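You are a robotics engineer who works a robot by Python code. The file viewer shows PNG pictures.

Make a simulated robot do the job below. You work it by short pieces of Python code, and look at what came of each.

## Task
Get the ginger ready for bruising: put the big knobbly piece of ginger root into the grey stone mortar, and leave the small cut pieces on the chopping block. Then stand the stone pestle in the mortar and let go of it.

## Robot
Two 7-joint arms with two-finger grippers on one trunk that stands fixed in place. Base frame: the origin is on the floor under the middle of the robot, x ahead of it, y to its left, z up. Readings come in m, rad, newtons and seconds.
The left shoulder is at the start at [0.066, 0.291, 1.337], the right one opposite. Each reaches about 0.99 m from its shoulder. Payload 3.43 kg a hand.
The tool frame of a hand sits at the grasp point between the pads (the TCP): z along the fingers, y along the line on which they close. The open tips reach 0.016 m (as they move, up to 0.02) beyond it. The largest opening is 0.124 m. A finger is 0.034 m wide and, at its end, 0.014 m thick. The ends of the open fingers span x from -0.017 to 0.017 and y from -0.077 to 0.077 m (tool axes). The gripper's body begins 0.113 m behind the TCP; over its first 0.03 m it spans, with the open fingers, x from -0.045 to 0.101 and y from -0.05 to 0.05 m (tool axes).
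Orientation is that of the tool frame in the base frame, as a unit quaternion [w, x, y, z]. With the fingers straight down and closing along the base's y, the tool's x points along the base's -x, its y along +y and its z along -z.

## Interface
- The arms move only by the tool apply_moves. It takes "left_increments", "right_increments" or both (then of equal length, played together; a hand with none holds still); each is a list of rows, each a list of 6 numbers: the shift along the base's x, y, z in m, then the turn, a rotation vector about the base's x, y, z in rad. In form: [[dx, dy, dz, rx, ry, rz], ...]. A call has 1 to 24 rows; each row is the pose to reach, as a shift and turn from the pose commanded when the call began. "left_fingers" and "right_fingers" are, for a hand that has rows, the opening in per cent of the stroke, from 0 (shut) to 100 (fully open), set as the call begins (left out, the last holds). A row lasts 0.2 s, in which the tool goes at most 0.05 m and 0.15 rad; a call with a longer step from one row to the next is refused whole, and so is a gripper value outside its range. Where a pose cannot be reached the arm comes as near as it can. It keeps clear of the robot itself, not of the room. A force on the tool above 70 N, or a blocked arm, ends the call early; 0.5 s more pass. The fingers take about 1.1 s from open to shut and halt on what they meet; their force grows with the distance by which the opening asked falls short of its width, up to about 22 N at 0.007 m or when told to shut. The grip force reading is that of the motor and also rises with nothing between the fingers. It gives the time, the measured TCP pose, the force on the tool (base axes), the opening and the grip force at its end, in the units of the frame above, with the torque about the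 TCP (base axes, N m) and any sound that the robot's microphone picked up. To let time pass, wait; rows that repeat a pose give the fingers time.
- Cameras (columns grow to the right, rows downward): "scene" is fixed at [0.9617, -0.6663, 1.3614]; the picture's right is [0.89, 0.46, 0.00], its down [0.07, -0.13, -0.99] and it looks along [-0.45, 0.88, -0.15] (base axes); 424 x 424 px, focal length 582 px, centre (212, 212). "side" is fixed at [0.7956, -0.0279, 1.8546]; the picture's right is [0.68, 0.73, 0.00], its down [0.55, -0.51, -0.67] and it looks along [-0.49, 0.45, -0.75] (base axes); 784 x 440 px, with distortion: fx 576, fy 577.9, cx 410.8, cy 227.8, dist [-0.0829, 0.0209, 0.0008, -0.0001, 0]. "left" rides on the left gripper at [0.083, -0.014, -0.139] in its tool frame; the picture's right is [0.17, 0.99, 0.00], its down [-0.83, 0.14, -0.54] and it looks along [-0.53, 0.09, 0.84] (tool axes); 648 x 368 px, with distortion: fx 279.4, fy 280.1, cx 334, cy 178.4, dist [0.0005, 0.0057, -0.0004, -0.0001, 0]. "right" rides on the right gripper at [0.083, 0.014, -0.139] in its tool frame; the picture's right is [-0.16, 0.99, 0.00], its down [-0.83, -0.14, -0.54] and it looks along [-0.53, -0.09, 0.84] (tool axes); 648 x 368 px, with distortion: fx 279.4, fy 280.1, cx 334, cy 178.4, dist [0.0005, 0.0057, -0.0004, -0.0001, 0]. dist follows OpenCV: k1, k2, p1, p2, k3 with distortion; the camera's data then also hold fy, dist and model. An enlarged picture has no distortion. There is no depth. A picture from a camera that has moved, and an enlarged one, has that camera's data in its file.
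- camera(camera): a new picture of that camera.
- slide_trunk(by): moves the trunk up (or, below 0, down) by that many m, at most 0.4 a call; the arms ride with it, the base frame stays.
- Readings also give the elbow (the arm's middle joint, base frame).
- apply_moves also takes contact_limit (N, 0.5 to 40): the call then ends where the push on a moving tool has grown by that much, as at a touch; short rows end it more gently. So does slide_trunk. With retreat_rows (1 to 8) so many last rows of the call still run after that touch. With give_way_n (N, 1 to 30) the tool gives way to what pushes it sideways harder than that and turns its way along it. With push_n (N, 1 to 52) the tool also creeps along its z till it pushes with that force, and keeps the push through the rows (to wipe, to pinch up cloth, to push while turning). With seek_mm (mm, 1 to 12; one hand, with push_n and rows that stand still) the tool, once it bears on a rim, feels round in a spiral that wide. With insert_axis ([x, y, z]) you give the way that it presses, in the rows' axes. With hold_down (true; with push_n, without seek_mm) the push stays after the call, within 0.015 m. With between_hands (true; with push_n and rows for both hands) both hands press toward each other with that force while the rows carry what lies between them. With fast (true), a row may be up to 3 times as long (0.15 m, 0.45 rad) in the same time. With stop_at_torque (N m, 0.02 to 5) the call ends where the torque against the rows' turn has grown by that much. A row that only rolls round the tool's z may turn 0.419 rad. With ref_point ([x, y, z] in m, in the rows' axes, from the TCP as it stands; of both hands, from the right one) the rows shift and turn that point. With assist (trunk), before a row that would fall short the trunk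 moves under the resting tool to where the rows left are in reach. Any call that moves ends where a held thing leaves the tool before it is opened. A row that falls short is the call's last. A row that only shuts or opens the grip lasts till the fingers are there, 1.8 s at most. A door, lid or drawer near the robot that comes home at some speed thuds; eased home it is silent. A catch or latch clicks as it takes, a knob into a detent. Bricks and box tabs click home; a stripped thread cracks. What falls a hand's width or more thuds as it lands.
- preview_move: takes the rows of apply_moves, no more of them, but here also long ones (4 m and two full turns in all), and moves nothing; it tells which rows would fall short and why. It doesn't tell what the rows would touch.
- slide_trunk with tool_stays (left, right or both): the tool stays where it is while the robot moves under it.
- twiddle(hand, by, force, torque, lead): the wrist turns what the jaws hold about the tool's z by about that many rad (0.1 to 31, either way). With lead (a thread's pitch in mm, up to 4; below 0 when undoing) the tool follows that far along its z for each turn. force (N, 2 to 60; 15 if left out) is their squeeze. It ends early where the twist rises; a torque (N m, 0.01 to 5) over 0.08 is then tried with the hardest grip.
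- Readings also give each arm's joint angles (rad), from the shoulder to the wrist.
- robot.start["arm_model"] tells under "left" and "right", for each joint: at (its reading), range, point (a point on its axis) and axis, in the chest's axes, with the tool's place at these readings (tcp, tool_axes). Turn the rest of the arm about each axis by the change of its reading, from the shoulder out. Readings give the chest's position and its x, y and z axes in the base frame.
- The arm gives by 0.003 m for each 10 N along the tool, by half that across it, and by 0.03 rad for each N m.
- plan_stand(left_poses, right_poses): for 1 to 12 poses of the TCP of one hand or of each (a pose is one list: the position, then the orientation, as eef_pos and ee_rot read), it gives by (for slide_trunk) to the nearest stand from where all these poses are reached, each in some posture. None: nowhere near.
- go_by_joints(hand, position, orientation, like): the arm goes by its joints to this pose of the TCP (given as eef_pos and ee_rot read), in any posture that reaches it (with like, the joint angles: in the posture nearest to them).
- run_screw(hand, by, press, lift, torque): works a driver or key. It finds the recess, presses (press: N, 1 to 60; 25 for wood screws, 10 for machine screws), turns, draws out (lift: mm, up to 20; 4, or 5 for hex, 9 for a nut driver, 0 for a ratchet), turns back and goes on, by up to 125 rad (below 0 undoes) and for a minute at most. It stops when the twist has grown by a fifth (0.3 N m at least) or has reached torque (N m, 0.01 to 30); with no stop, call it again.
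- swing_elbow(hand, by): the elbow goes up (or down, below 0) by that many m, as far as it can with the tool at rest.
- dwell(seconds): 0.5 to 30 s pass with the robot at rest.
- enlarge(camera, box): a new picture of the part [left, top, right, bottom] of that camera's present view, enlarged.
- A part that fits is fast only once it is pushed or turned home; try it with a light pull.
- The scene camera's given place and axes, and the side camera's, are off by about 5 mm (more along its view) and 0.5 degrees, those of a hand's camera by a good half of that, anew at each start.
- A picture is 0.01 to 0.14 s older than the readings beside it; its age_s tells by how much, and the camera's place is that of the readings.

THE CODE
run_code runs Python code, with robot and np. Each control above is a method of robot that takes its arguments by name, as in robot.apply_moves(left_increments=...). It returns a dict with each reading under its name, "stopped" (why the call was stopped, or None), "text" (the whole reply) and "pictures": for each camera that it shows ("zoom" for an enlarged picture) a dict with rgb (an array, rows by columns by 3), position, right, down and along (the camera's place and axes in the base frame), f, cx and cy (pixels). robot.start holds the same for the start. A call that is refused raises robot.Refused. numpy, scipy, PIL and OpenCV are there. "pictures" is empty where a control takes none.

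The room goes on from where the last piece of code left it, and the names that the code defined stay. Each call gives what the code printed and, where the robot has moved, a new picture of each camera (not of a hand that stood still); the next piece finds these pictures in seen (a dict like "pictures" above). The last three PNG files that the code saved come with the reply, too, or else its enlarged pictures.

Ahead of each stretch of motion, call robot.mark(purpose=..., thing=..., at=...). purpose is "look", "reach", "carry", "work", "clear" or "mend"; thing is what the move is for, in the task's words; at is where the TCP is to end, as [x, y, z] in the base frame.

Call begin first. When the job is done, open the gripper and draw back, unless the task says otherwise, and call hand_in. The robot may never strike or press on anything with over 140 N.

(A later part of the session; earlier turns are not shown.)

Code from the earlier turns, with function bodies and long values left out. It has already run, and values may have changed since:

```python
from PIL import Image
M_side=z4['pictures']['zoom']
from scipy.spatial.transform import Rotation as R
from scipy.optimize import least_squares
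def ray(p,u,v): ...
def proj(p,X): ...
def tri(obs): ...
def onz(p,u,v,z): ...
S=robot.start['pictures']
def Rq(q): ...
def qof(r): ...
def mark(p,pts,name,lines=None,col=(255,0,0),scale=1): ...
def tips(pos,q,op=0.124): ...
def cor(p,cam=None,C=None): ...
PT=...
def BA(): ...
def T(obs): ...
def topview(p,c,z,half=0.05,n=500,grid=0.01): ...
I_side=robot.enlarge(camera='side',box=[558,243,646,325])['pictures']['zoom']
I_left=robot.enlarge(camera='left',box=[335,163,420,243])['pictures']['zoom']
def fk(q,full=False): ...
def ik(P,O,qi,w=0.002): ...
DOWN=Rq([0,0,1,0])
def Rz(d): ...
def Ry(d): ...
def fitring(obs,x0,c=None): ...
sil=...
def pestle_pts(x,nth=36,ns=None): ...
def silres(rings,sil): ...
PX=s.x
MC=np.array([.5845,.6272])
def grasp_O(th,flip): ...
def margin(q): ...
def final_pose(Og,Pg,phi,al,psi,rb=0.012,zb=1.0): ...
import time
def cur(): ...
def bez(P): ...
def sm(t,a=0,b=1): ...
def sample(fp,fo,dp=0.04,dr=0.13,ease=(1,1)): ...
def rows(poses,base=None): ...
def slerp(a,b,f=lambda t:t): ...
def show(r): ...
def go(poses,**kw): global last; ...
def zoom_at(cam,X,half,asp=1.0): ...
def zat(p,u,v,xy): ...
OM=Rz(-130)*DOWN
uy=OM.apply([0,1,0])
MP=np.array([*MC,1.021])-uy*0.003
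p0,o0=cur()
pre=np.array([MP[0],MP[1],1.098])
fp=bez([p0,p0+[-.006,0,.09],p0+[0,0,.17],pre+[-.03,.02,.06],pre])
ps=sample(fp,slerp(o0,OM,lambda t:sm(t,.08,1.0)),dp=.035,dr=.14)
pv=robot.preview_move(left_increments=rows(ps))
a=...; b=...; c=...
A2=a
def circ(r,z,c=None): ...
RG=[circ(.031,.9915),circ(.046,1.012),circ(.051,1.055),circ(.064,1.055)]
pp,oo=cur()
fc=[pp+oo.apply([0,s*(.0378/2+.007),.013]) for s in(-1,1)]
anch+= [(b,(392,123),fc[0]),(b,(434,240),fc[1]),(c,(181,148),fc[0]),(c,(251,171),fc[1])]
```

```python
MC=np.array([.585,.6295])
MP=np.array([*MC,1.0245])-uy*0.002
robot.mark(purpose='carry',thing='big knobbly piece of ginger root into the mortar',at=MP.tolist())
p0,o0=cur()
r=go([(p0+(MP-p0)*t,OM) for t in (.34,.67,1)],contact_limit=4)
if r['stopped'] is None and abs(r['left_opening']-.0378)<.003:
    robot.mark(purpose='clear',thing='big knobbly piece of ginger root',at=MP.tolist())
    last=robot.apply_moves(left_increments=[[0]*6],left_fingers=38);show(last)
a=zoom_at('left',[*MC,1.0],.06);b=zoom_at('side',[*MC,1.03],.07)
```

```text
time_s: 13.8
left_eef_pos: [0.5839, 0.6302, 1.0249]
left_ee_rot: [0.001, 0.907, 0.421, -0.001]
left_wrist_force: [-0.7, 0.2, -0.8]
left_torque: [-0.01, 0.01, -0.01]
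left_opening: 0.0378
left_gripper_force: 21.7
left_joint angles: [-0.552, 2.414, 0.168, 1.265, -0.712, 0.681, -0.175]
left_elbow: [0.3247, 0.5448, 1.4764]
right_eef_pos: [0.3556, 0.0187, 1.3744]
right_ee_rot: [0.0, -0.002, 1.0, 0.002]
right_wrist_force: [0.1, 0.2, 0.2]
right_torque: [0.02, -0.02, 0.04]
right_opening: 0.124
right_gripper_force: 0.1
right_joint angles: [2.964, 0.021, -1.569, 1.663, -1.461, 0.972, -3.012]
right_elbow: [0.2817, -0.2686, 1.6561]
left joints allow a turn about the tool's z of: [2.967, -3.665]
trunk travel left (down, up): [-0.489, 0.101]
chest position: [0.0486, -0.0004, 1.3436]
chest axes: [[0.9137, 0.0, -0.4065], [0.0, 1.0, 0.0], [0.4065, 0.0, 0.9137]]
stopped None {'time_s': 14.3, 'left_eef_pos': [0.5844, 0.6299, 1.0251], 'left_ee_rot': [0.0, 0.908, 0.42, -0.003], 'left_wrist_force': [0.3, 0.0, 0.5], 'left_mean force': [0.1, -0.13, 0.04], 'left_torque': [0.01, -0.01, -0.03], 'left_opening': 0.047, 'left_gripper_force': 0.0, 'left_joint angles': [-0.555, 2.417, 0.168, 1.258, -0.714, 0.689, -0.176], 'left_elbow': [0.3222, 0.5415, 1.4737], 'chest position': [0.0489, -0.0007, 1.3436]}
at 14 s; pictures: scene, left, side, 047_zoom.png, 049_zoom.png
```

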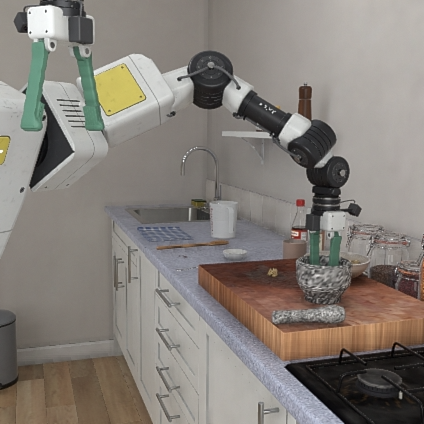

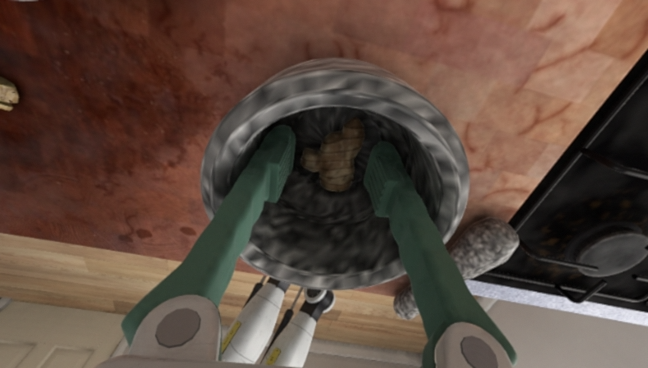

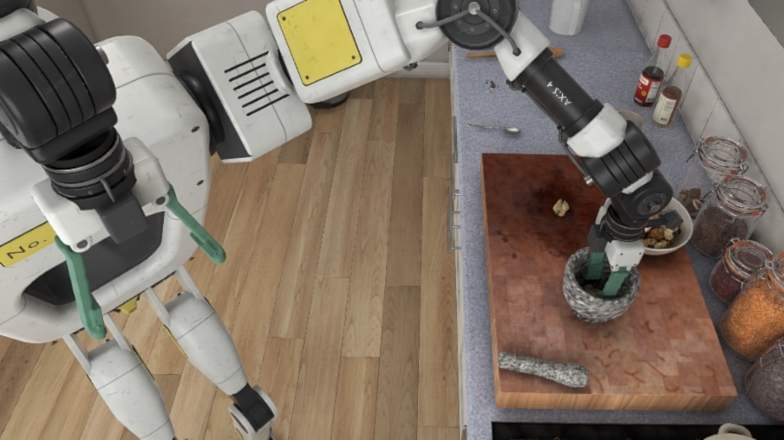

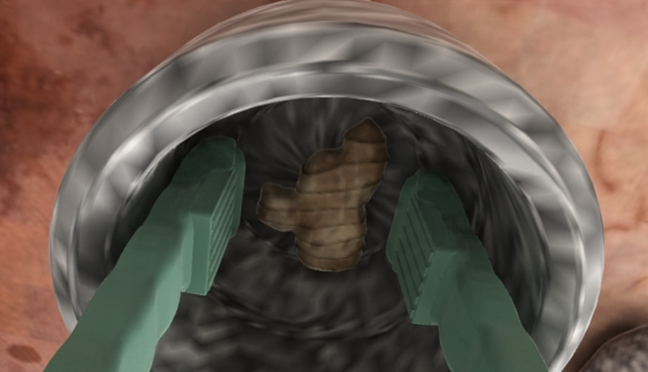

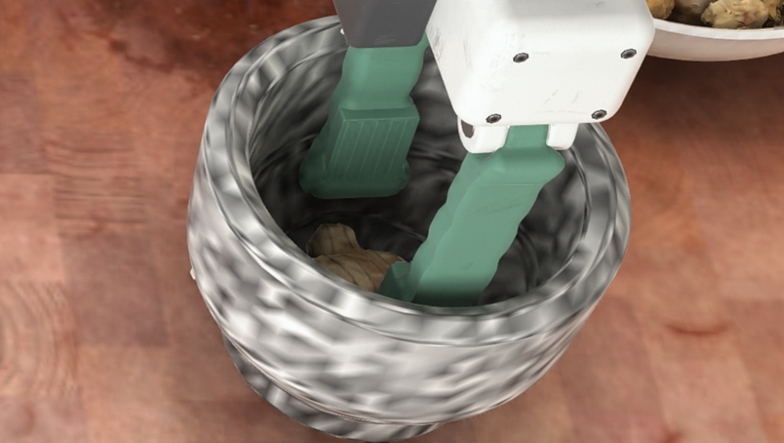

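```python
A3=a
tv=topview(cor(a),MC,1.002,.06,n=600)
Image.fromarray(np.clip(tv.astype(float)*1.6,0,255).astype(np.uint8)).save('a.png')
s=least_squares(lambda x:silres(pestle_pts(x)[0],sil),PX,jac=lambda x:np.stack([(silres(pestle_pts(x+e*1e-4)[0],sil)-silres(pestle_pts(x-e*1e-4)[0],sil))/2e-4 for e in np.eye(12)],1))
PX=s.x;print(PX,np.abs(s.fun).max())
PA=PX[:3];PB=PX[3:6];PL=np.linalg.norm(PB-PA);PD=(PB-PA)/PL
print(np.degrees(np.arctan2(PD[1],PD[0])))
OP=grasp_O(62,1);zt=OP.apply([0,0,1]);CT=PA+PD*.056
PP=CT+zt*(.9918-CT[2])/zt[2];print(CT,PP)
p0,o0=cur();pre=PP+[0,0,.05]
b1=bez([p0+[0,0,.06],p0+[0,0,.13],pre+[0,0,.12],pre])
fp=lambda t: p0+np.array([0,0,.06])*t/.2 if t<.2 else b1((t-.2)/.8)
ps=sample(fp,slerp(o0,OP,lambda t:sm(t,.22,.95)),dp=.035)
print(len(ps),[(float(round(np.linalg.norm(p[:2]-MC),3)),float(round(p[2],3))) for p,o in ps])
print(robot.preview_move(left_increments=rows(ps+[(PP+[0,0,.02],OP),(PP,OP)]))['text'])
```

```text
[0.5448 0.4118 0.9809 0.6734 0.4886 0.988  0.0137 0.013  0.0126 0.0161
 0.02   0.0153] 0.0009682378141689301
30.80787965873818
[0.5928 0.4405 0.9836] [0.589  0.4382 0.9918]
12 [(0.001, 1.038), (0.001, 1.064), (0.001, 1.096), (0.021, 1.12), (0.051, 1.132), (0.083, 1.135), (0.115, 1.132), (0.145, 1.12), (0.17, 1.101), (0.186, 1.073), (0.191, 1.051), (0.191, 1.042)]
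every row is in reach
at 14 s; pictures: scene, side, a.png
```

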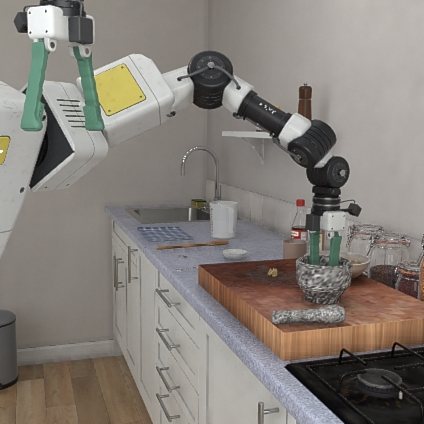

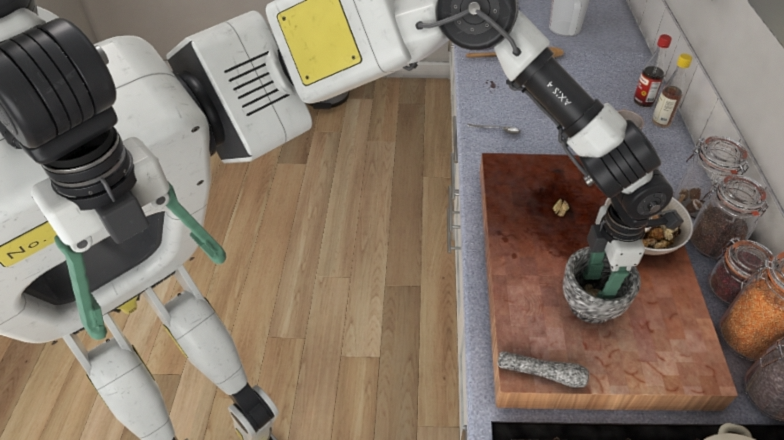

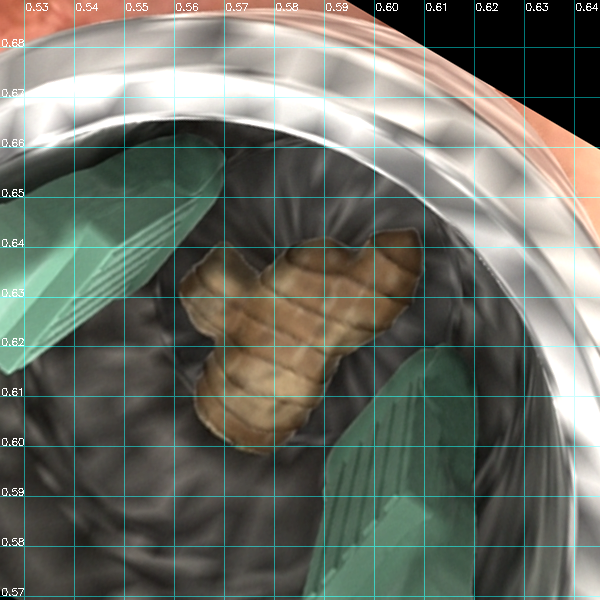

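```python
robot.mark(purpose='reach',thing='stone pestle',at=PP.tolist())
r=go(ps)
a=zoom_at('left',CT,.075);b=zoom_at('side',CT+[0,0,.02],.07);c=zoom_at('scene',CT+[0.01,0,.03],.09)
tp=tips(PP,qof(OP),.047)
mark(cor(a),tp,'a.png',pestle_pts(PX)[0][1:-1]+[[PA,PB]],scale=2);mark(cor(b),tips(r['left_eef_pos'],r['left_ee_rot'],r['left_opening']),'b.png',pestle_pts(PX)[0][1:-1]);mark(cor(c),tips(r['left_eef_pos'],r['left_ee_rot'],r['left_opening']),'c.png',pestle_pts(PX)[0][1:-1],scale=2);
```

```text
time_s: 17.2
left_eef_pos: [0.5859, 0.4373, 1.0411]
left_ee_rot: [-0.066, 0.935, 0.26, 0.233]
left_wrist_force: [0.5, 0.1, -0.3]
left_torque: [0.01, -0.02, 0.0]
left_opening: 0.0474
left_gripper_force: 0.0
left_joint angles: [-0.531, 2.384, 0.627, 2.019, -1.0, -0.288, 0.084]
left_elbow: [0.3188, 0.5399, 1.4825]
right_eef_pos: [0.3554, 0.0185, 1.3746]
right_ee_rot: [0.0, -0.002, 1.0, 0.002]
right_wrist_force: [-0.1, 1.1, 0.4]
right_torque: [-0.01, 0.02, 0.01]
right_opening: 0.124
right_gripper_force: 0.1
right_joint angles: [2.964, 0.021, -1.569, 1.663, -1.461, 0.972, -3.012]
right_elbow: [0.2817, -0.2686, 1.6561]
left joints allow a turn about the tool's z of: [3.142, -2.967]
trunk travel left (down, up): [-0.489, 0.101]
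chest position: [0.0484, -0.0006, 1.3438]
chest axes: [[0.9139, 0.0, -0.4061], [0.0, 1.0, 0.0001], [0.4061, -0.0001, 0.9139]]
at 17 s; pictures: scene, left, side, a.png, b.png, c.png
```

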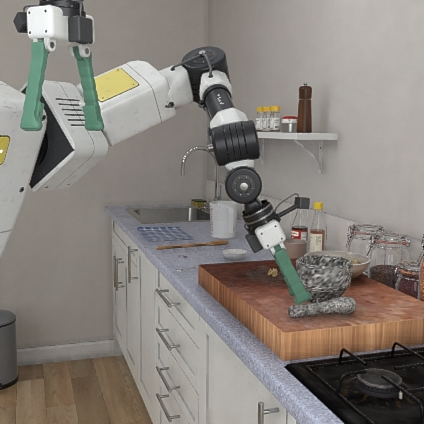

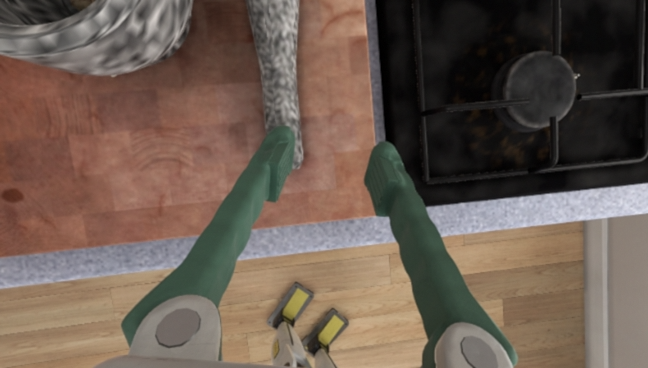

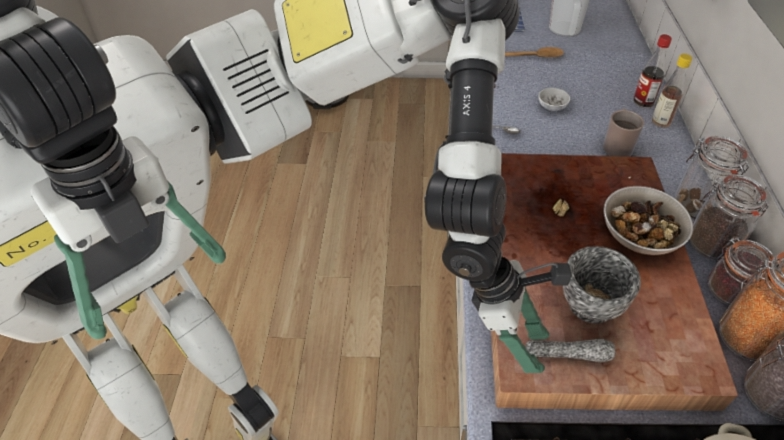

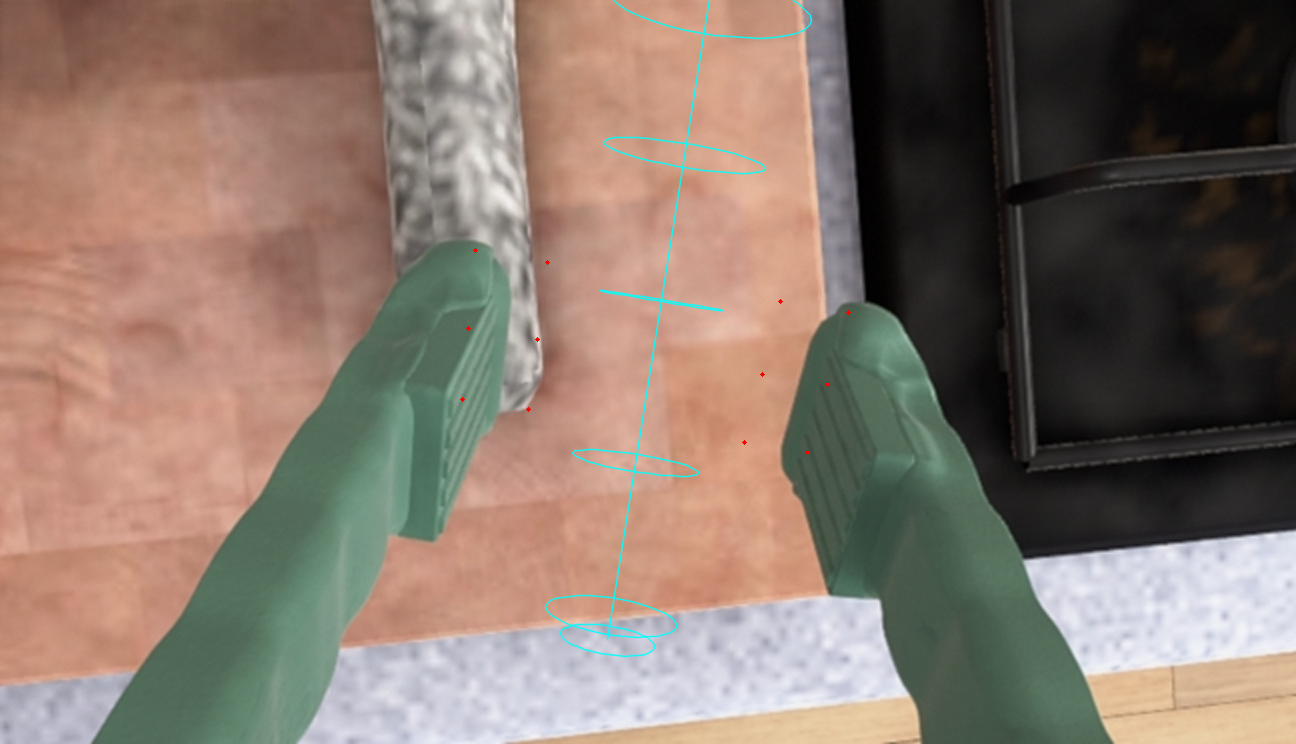

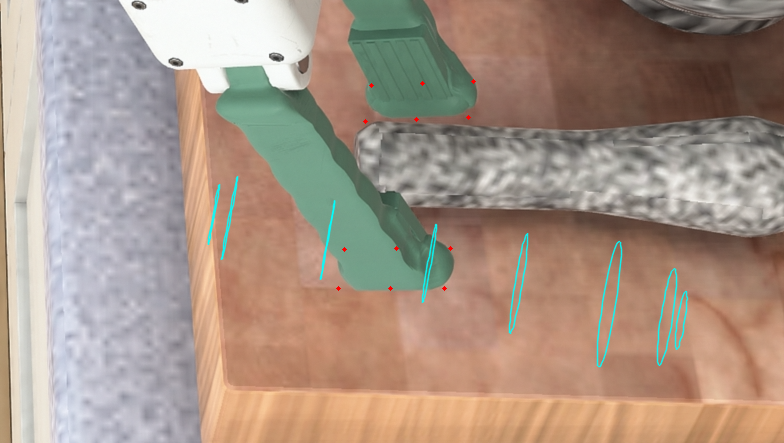

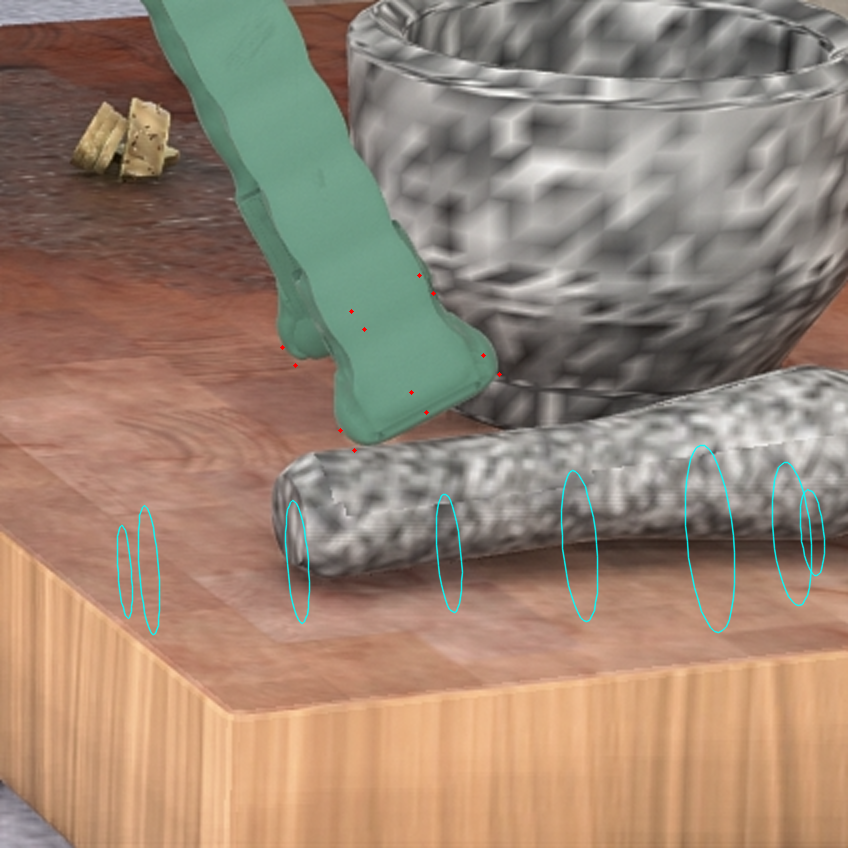

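```python
N_side=zoom_at('side',[.62,.51,.985],.065,1.7);N_scene=zoom_at('scene',[.62,.51,.985],.1)
N_right=zoom_at('right',[.62,.51,.985],.1)
time.sleep(1.0)
N2=zoom_at('side',[.62,.51,.985],.065,1.7)
print(np.abs(N2['rgb'].astype(int)-N_side['rgb']).mean())
mark(N_side,[],'a.png');mark(N_scene,[],'b.png',scale=2);mark(N_right,[],'c.png');
```

```text
0.7995327928010934
at 17 s; pictures: a.png, b.png, c.png
```

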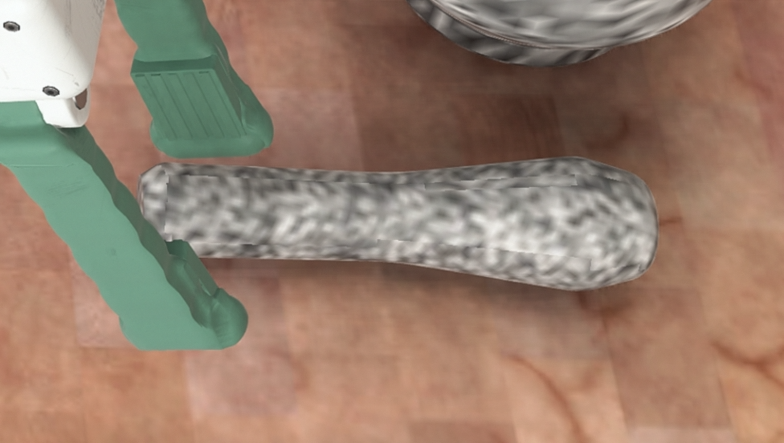

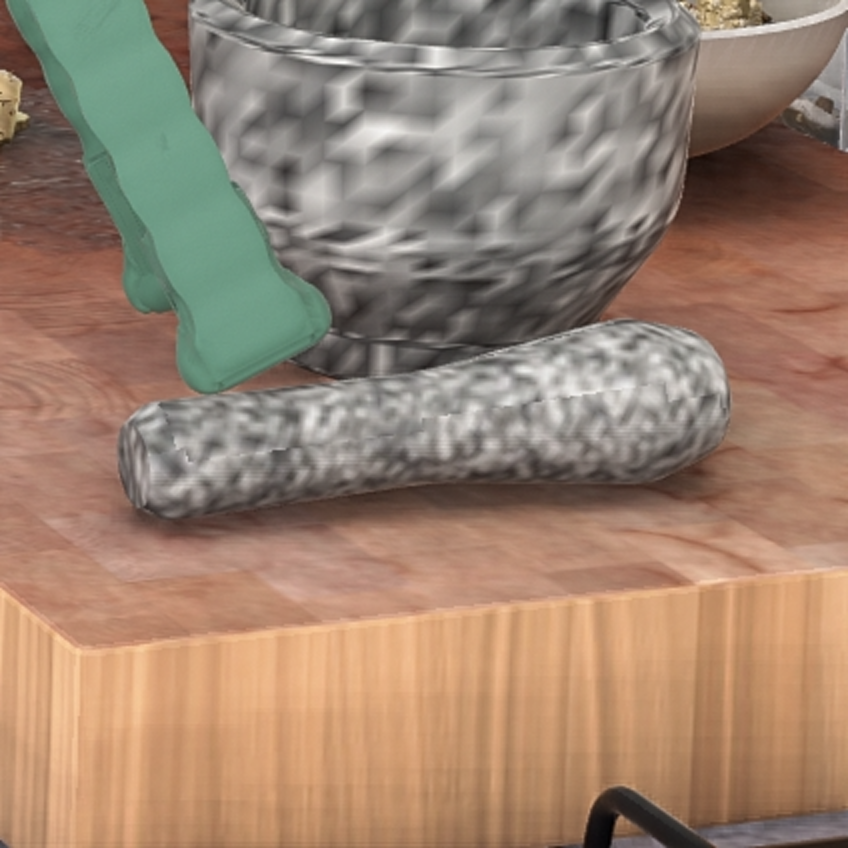

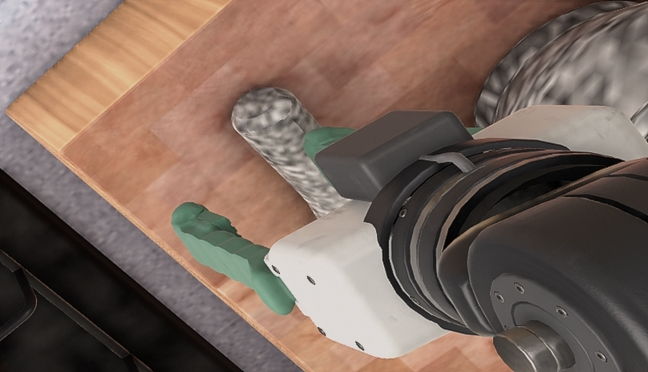

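```python
A4=a
sil2=[(N_side,[(160,163),(250,167),(380,172),(480,165),(575,156),(640,178),(658,220),(645,272),(580,291),(480,275),(380,261),(290,259),(210,258),(138,200),(142,176)]),
(N_scene,[(u/2,v/2) for u,v in [(155,401),(280,387),(400,372),(520,343),(620,320),(700,335),(731,400),(715,450),(640,484),(520,482),(420,485),(300,502),(170,519),(135,508),(118,450)]]),
(A4,[(u/2,v/2) for u,v in [(372,5),(385,140),(394,260),(515,5),(523,140),(533,260),(542,370),(520,410)]]),
(N_right,[(265,86),(295,96),(232,120),(245,97),(275,166),(312,210),(315,122)])]
def f6(x): return silres(pestle_pts(np.concatenate([x,PX[6:]]))[0],sil2)
x0=np.concatenate([onz(cor(N_side),138,208,.981),onz(cor(N_side),657,225,.988)])
s=least_squares(f6,x0,jac=lambda x:np.stack([(f6(x+e*1e-4)-f6(x-e*1e-4))/2e-4 for e in np.eye(6)],1))
print(s.x,np.abs(s.fun).max(),s.fun.round(4))
PX=np.concatenate([s.x,PX[6:]]);PA=PX[:3];PB=PX[3:6];PL=np.linalg.norm(PB-PA);PD=(PB-PA)/PL
AZ=np.degrees(np.arctan2(PD[1],PD[0]));print(PL,AZ)
b=zoom_at('side',[*MC,1.03],.07)
RG=[circ(.031,.992),circ(.046,1.012),circ(.051,1.0555),circ(.064,1.0555)]
mark(cor(b),[],'a.png',RG)
mark(cor(seen['left'],'left'),[],'b.png',RG[2:]+pestle_pts(PX)[0][1:-1],scale=2);
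```

```text
[0.5647 0.462  0.981  0.6742 0.5634 0.9883] 0.0011621861943494126 [ 0.0007  0.0003 -0.      0.0005  0.0002 -0.0001  0.0001 -0.0006 -0.0003
 -0.0002 -0.0008 -0.001  -0.0011  0.0002  0.0008 -0.0007 -0.0009 -0.0011
 -0.0004  0.0005  0.0002  0.0001  0.0004  0.0003  0.0003 -0.0004 -0.0002
  0.0006 -0.0007 -0.0005 -0.0007 -0.0012 -0.001   0.0009  0.0003  0.0002
  0.0003  0.0002 -0.0008  0.0001 -0.0001  0.0005  0.0001 -0.0002  0.001 ]
0.1494881038425785 42.80985676215281
at 17 s; pictures: a.png, b.png
```

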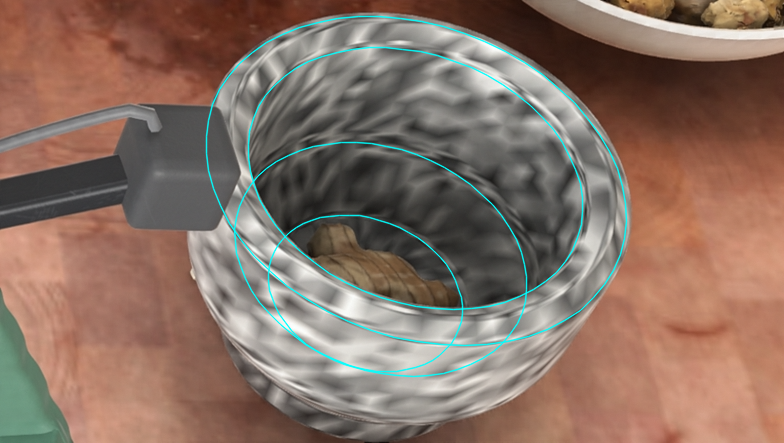

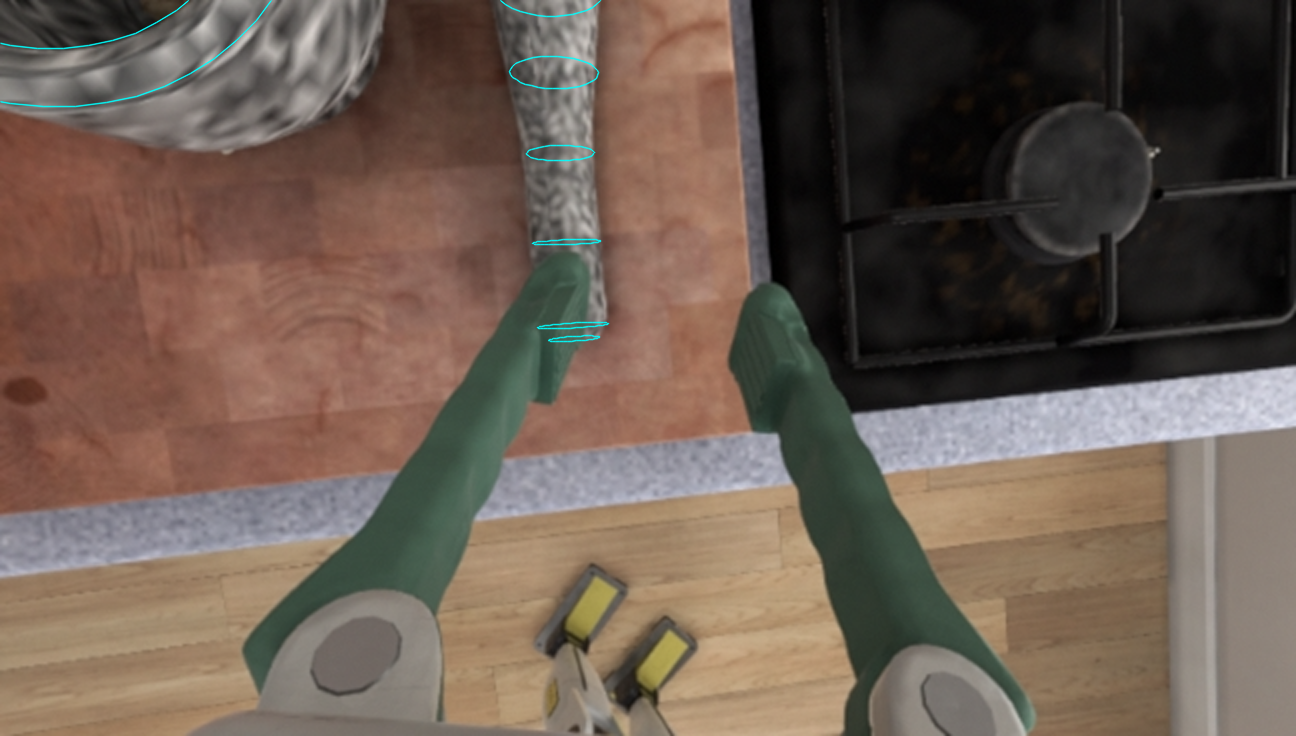

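```python
OP=Rz(AZ)*Ry(-28)*DOWN*Rz(180);zt=OP.apply([0,0,1]);CT=PA+PD*.056
PP=CT+zt*(.992-CT[2])/zt[2];print(CT,PP)
p0,o0=cur()
ps=sample(bez([p0,PP+[0,0,.055],PP+[0,0,.055],PP+[0,0,.04],PP]),slerp(o0,OP,lambda t:sm(t,0,.6)),dp=.018,dr=.08)
print([(p-PP).round(3) for p,o in ps])
pv=robot.preview_move(left_increments=rows(ps));print(pv['text'])
if 'every row' in pv['text']:
    robot.mark(purpose='reach',thing='stone pestle',at=PP.tolist())
    r=go(ps)
    a=zoom_at('left',CT,.075);b=zoom_at('side',CT+[0.01,0.01,.01],.07);c=zoom_at('scene',CT+[0.015,0.01,.02],.09)
    mark(cor(a),[],'a.png',pestle_pts(PX)[0][1:-1]+[[PA,PB]]);mark(cor(b),[],'b.png',pestle_pts(PX)[0][1:-1]);mark(cor(c),[],'c.png',pestle_pts(PX)[0][1:-1]+[[PA,PB]],scale=2);
```

```text
[0.6057 0.5    0.9837] [0.6025 0.497  0.992 ]
[array([-0.015, -0.054,  0.05 ]), array([-0.011, -0.041,  0.051]), array([-0.007, -0.026,  0.052]), array([-0.003, -0.012,  0.052]), array([-0.001, -0.004,  0.048]), array([-0.   , -0.   ,  0.032]), array([-0.   , -0.   ,  0.016]), array([-0.   , -0.   ,  0.005]), array([0., 0., 0.])]
every row is in reach
time_s: 19.3
left_eef_pos: [0.604, 0.4994, 0.9915]
left_ee_rot: [-0.087, 0.904, 0.353, 0.225]
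left_wrist_force: [0.2, -0.4, -0.2]
left_torque: [0.02, 0.03, -0.02]
left_opening: 0.0474
left_gripper_force: 0.2
left_joint angles: [-0.648, 2.379, 0.576, 1.836, -0.944, -0.291, 0.136]
left_elbow: [0.3363, 0.5394, 1.4526]
right_eef_pos: [0.3557, 0.0187, 1.3745]
right_ee_rot: [0.0, -0.002, 1.0, 0.002]
right_wrist_force: [-0.3, -0.3, -0.3]
right_torque: [0.02, -0.02, 0.03]
right_opening: 0.124
right_gripper_force: 0.1
right_joint angles: [2.964, 0.021, -1.569, 1.663, -1.461, 0.972, -3.012]
right_elbow: [0.2817, -0.2686, 1.6561]
left joints allow a turn about the tool's z of: [3.142, -2.967]
trunk travel left (down, up): [-0.489, 0.101]
chest position: [0.0487, -0.0004, 1.3438]
chest axes: [[0.9137, 0.0, -0.4063], [0.0, 1.0, 0.0], [0.4063, 0.0001, 0.9137]]
at 19 s; pictures: scene, left, side, a.png, b.png, c.png
```

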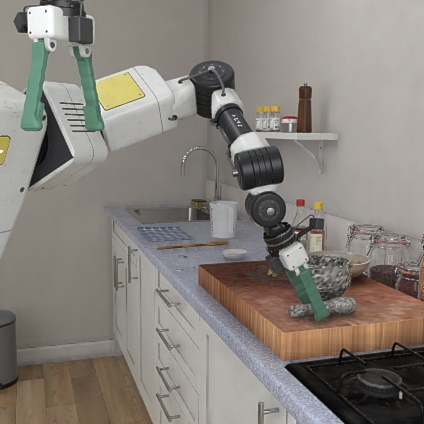

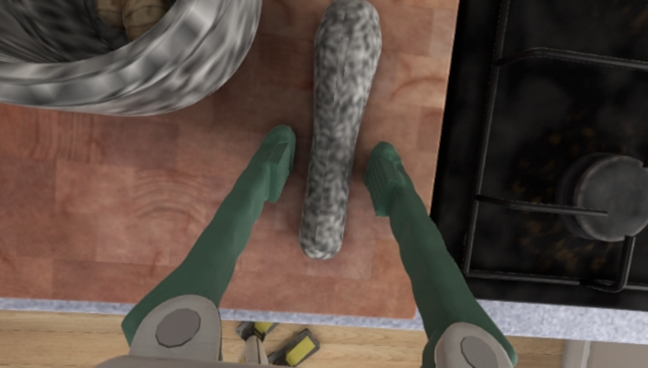

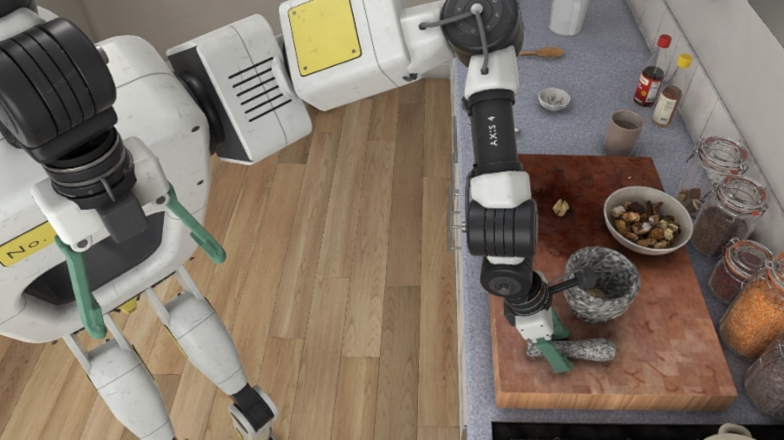

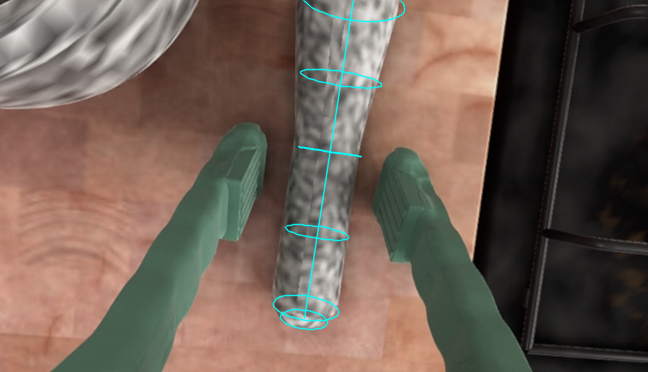

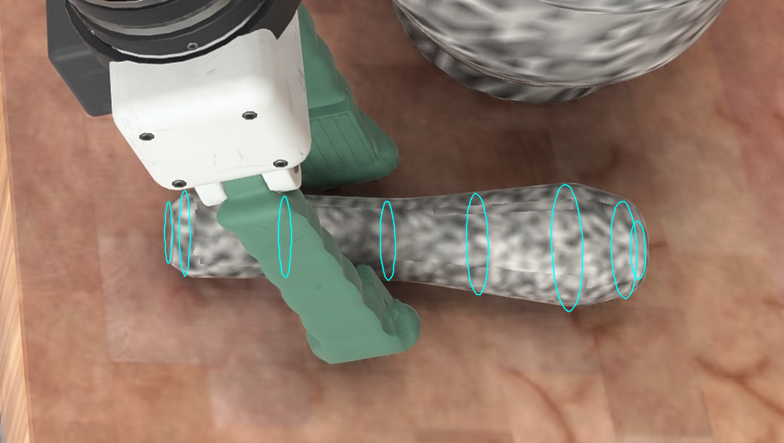

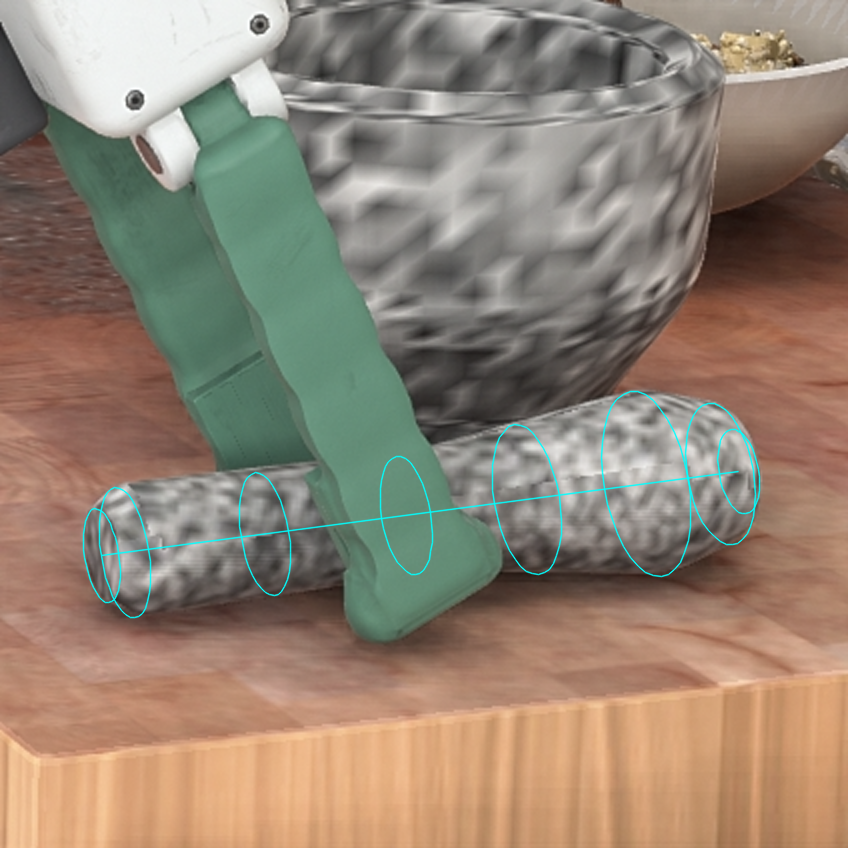

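```python
last=robot.apply_moves(left_increments=[[0]*6],left_fingers=0);show(last)
H0=robot.camera(camera='left')['pictures']['left'];H0['cam']='left'
b=zoom_at('side',CT+[0.01,0.01,.01],.07);c=zoom_at('scene',CT+[0.015,0.01,.02],.09)
mark(cor(H0),[],'a.png',pestle_pts(PX)[0][1:-1]+[[PA,PB]],scale=2);mark(cor(b),[],'b.png',pestle_pts(PX)[0][1:-1]);mark(cor(c),[],'c.png',pestle_pts(PX)[0][1:-1]+[[PA,PB]],scale=2);
pg,og=cur()
At=og.inv().apply(PA-pg);Bt=og.inv().apply(PB-pg);print(At,Bt)
```

```text
stopped None {'time_s': 20.1, 'left_eef_pos': [0.6038, 0.4993, 0.9916], 'left_ee_rot': [-0.086, 0.904, 0.352, 0.226], 'left_wrist_force': [0.2, 0.5, -0.4], 'left_mean force': [-0.24, 0.05, -0.33], 'left_torque': [0.01, -0.02, -0.03], 'left_opening': 0.0267, 'left_gripper_force': 21.6, 'left_joint angles': [-0.648, 2.379, 0.576, 1.836, -0.942, -0.291, 0.136], 'left_elbow': [0.3363, 0.5394, 1.4526], 'chest position': [0.0486, -0.0005, 1.3438]}
[-0.0527  0.0011 -0.016 ] [0.0826 0.0003 0.0476]
at 20 s; pictures: scene, left, side, a.png, b.png, c.png
```

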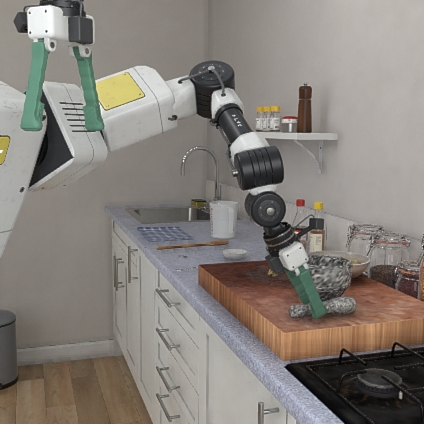

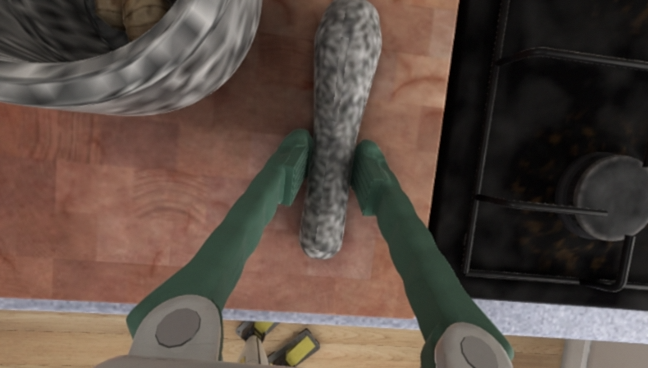

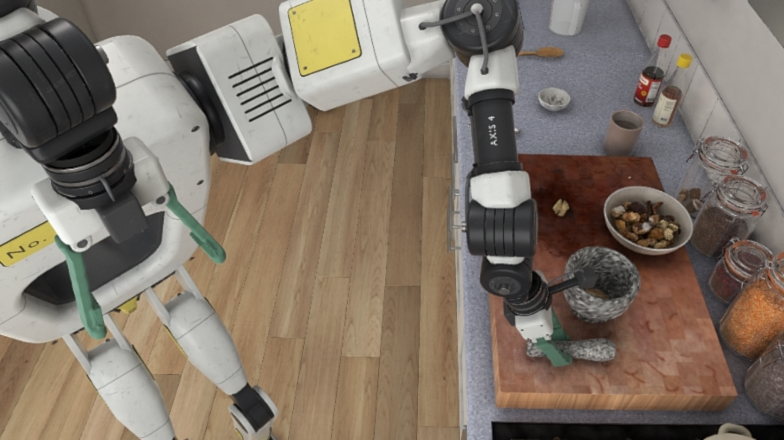

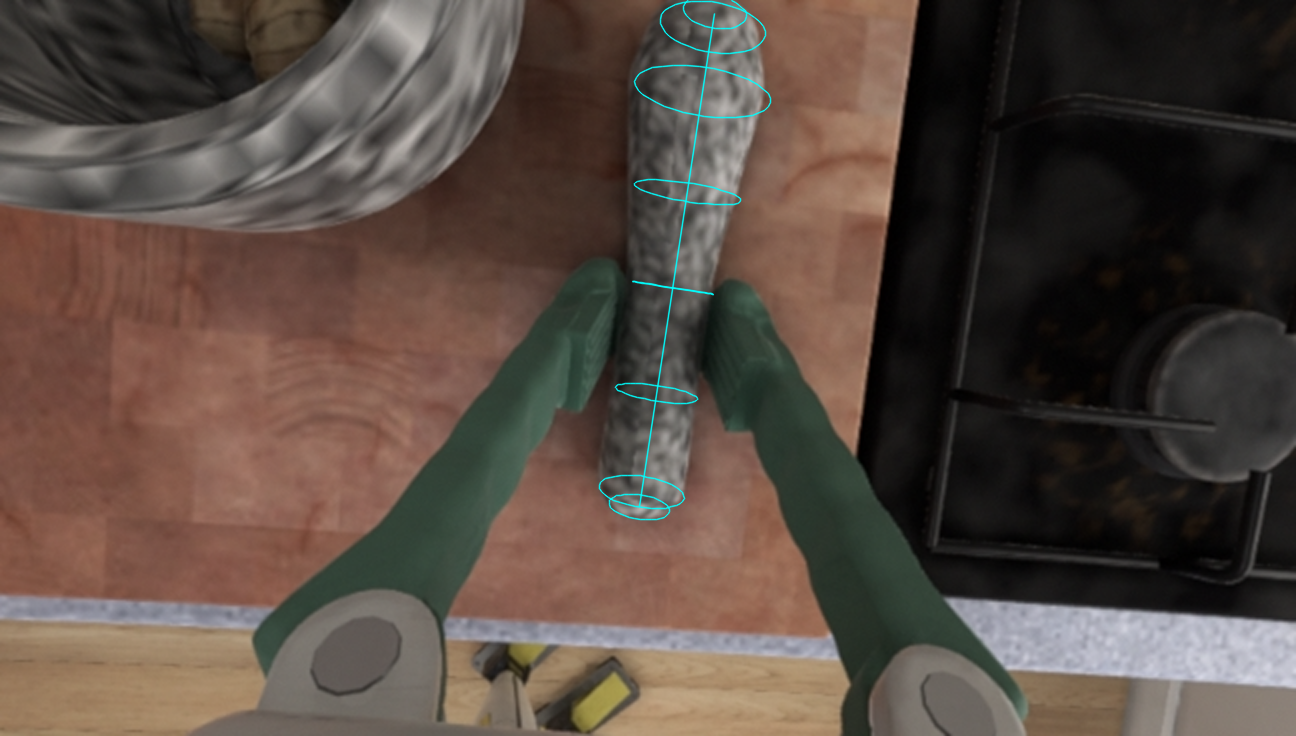

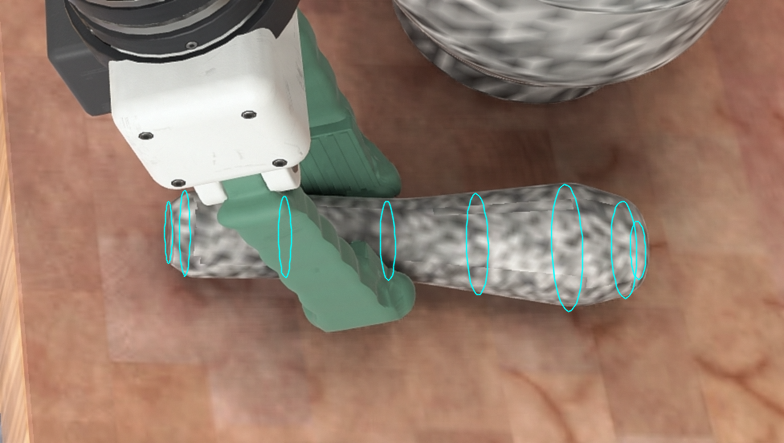

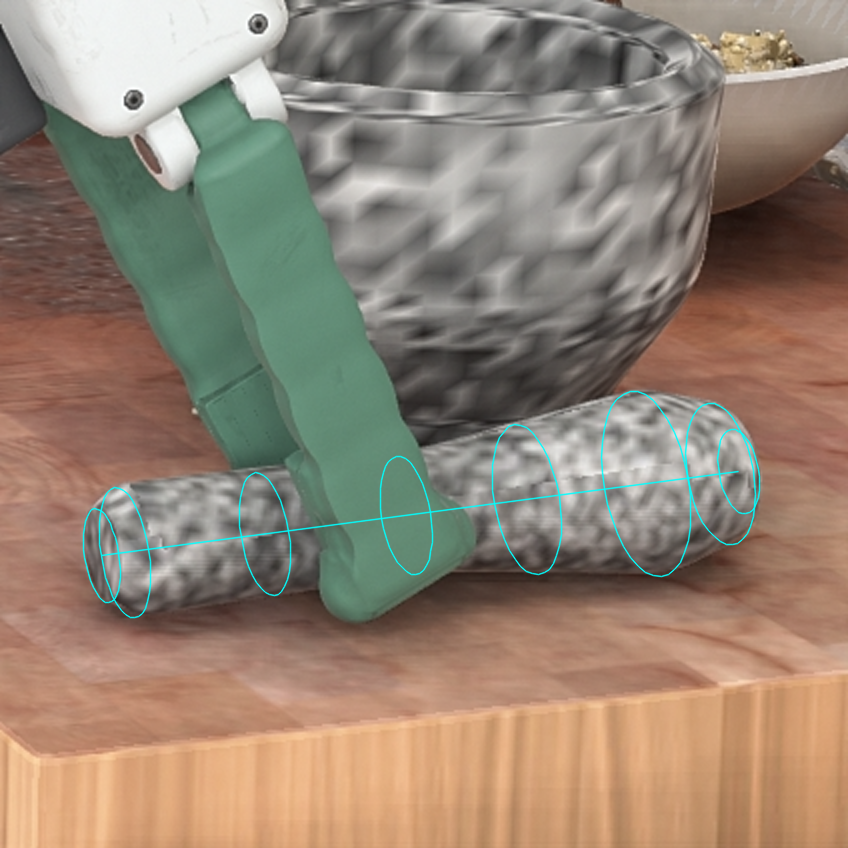

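```python
def dens(P,n=40): 
    P=np.array(P,float);return np.vstack([np.linspace(P[i],P[i+1],n) for i in range(len(P)-1)])
prof=dens([(0,0),(0,.009),(.0045,.0153),(.0225,.020),(.051,.0163),(.08,.0133),(.145,.014),(.15,.01)])
prof=np.vstack([prof,prof*[1,-1]])
def floorz(r):
    z=np.interp(np.abs(r),[0,.031,.046,.051,.056,.061,.065,.066],[.992,.992,1.012,1.0555,1.06,1.06,1.055,.967])
    g=1-((r-.001)/.0125)**2
    return np.where(g>0,np.maximum(z,1.002+.010*np.sqrt(np.maximum(g,0))),z)
for al in (6,10,14,18,22,26,30):
    a_=np.radians(al);out=[]
    for rb in np.arange(.008,.033,.002):
        rr_=rb+prof[:,0]*np.sin(a_)+prof[:,1]*np.cos(a_);zz=prof[:,0]*np.cos(a_)-prof[:,1]*np.sin(a_)
        out.append(np.max(floorz(rr_)-zz))
    print(al,np.array(out).round(4))
print(np.arange(.008,.033,.002))
def stand_O(phi,al,At,Bt):
    u=np.array([np.cos(np.radians(phi)),np.sin(np.radians(phi)),0])
    dn=-(u*np.sin(np.radians(al))+np.array([0,0,np.cos(np.radians(al))]))
    d=(Bt-At)/np.linalg.norm(Bt-At)
    return R.align_vectors([dn,u],[d,[0,0,1]],weights=[1e4,1])[0],u
OF,U=stand_O(-45,15,At,Bt)
print(OF.as_matrix().round(2),np.degrees((OF*og.inv()).magnitude()))
pre=np.array([*MC,1.085])+U*.018-OF.apply(Bt);PF=np.array([*MC,1.008])+U*.021-OF.apply(Bt);print(pre,PF)
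fp=bez([pg,pg+[0,-.005,.12],pg+[0.005,-.015,.21],pg+[.005,0,.22],pre+[0,-.02,.025],pre])
ps=sample(fp,slerp(og,OF,lambda t:sm(t,.08,1.0)),dp=.028,dr=.125)
L3=np.vstack(pestle_pts(np.concatenate([At,Bt,PX[6:]]))[0]);piv=np.array([0,0,.009])
def clr(p,o,droop=0):
    W=p+o.apply(Ry(-droop).apply(L3-piv)+piv);rr_=np.linalg.norm(W[:,:2]-MC,axis=1)
    return float(np.hypot(np.maximum(rr_-.066,0),np.maximum(W[:,2]-1.061,0)).min().round(3))
print(len(ps))
for d in (0,30,60): print([clr(p,o,d) for p,o in ps])
print(robot.preview_move(left_increments=rows(ps[1:]+[(PF,OF)]))['text'])
```

```text
6 [1.0113 1.0111 1.0109 1.0105 1.0098 1.0087 1.0071 1.0053 1.0035 1.0112
 1.0286 1.0384 1.0437]
10 [1.011  1.0107 1.0103 1.0099 1.0091 1.008  1.0063 1.0043 1.0073 1.0247
 1.0381 1.0425 1.0468]
14 [1.0107 1.0102 1.0097 1.0092 1.0085 1.0073 1.0055 1.004  1.0199 1.0372
 1.0419 1.0454 1.0491]
18 [1.0105 1.0099 1.0092 1.0086 1.0078 1.0066 1.0134 1.024  1.0345 1.0417
 1.0448 1.048  1.0512]
22 [1.0104 1.0096 1.0088 1.008  1.0115 1.0187 1.0265 1.0343 1.0419 1.0447
 1.0474 1.0501 1.0529]
26 [1.0103 1.0093 1.0112 1.0168 1.0225 1.0287 1.0344 1.0406 1.045  1.0473
 1.0496 1.052  1.0543]
30 [1.0117 1.0162 1.0209 1.0257 1.0304 1.0352 1.04   1.0448 1.0476 1.0496
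 1.0516 1.0537 1.0557]
[0.008 0.01  0.012 0.014 0.016 0.018 0.02  0.022 0.024 0.026 0.028 0.03
 0.032]
[[-0.45  0.71  0.54]
 [ 0.46  0.7  -0.54]
 [-0.76  0.   -0.65]] 114.50149443775322
[0.6091 0.6043 1.1788] [0.6113 0.6022 1.1018]
22
[0.023, 0.024, 0.025, 0.026, 0.034, 0.045, 0.053, 0.057, 0.059, 0.06, 0.06, 0.059, 0.058, 0.056, 0.054, 0.052, 0.049, 0.045, 0.041, 0.035, 0.027, 0.022]
[0.024, 0.025, 0.026, 0.027, 0.026, 0.028, 0.031, 0.035, 0.038, 0.041, 0.043, 0.044, 0.045, 0.045, 0.044, 0.044, 0.042, 0.04, 0.038, 0.033, 0.027, 0.022]
[0.029, 0.03, 0.031, 0.033, 0.035, 0.038, 0.042, 0.047, 0.051, 0.055, 0.059, 0.063, 0.066, 0.068, 0.07, 0.071, 0.071, 0.07, 0.067, 0.062, 0.054, 0.048]
every row is in reach
at 20 s; pictures: scene, side
```

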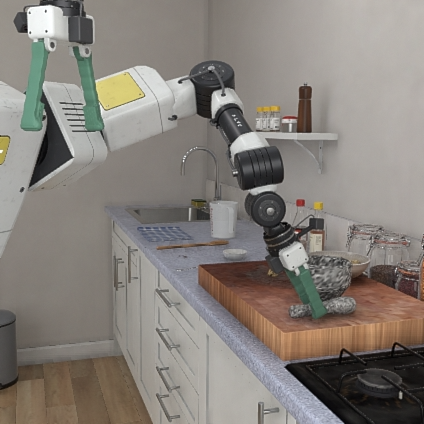

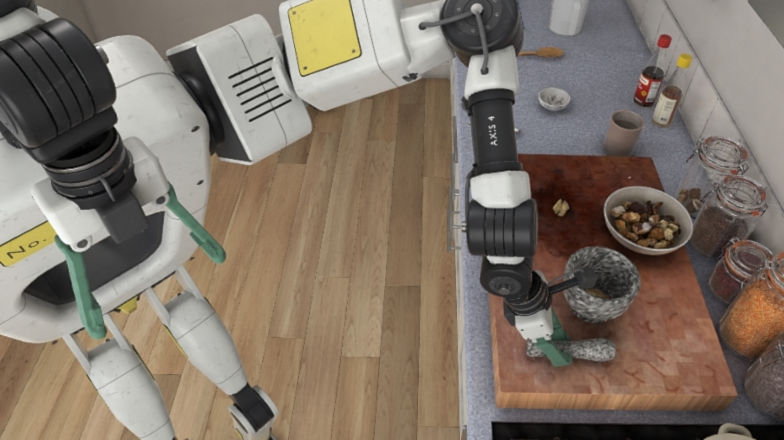

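```python
robot.mark(purpose='carry',thing='stone pestle into the mortar',at=PF.tolist())
r=go(ps)
def held_rings():
    p,o=cur();return pestle_pts(np.concatenate([p+o.apply(At),p+o.apply(Bt),PX[6:]]))[0][1:-1]
H1=robot.camera(camera='left')['pictures']['left'];H1['cam']='left'
b=zoom_at('side',[.6,.615,1.12],.11);c=zoom_at('scene',[.6,.615,1.14],.12)
mark(cor(H1),[],'a.png',held_rings()+RG[2:],scale=2);mark(cor(b),[],'b.png',held_rings()+RG[2:]);mark(cor(c),[],'c.png',held_rings()+RG[2:],scale=2);
```

```text
time_s: 25.1
left_eef_pos: [0.6095, 0.6031, 1.1797]
left_ee_rot: [0.389, 0.347, 0.838, -0.159]
left_wrist_force: [0.3, 0.0, -2.8]
left_torque: [-0.01, -0.02, -0.01]
left_opening: 0.0267
left_gripper_force: 21.8
left_joint angles: [-0.436, 1.765, 0.871, 1.326, -0.902, 0.723, 1.0]
left_elbow: [0.1556, 0.667, 1.3837]
right_eef_pos: [0.3557, 0.019, 1.3745]
right_ee_rot: [0.0, -0.003, 1.0, 0.002]
right_wrist_force: [-0.1, 0.7, -0.6]
right_torque: [0.0, 0.04, 0.0]
right_opening: 0.124
right_gripper_force: 0.1
right_joint angles: [2.964, 0.021, -1.569, 1.662, -1.463, 0.972, -3.012]
right_elbow: [0.2817, -0.2686, 1.6561]
left joints allow a turn about the tool's z of: [5.411, -2.094]
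trunk travel left (down, up): [-0.489, 0.101]
chest position: [0.0487, -0.0002, 1.3435]
chest axes: [[0.9135, -0.0001, -0.4067], [0.0, 1.0, -0.0002], [0.4067, 0.0002, 0.9135]]
at 25 s; pictures: scene, left, side, a.png, b.png, c.png
```

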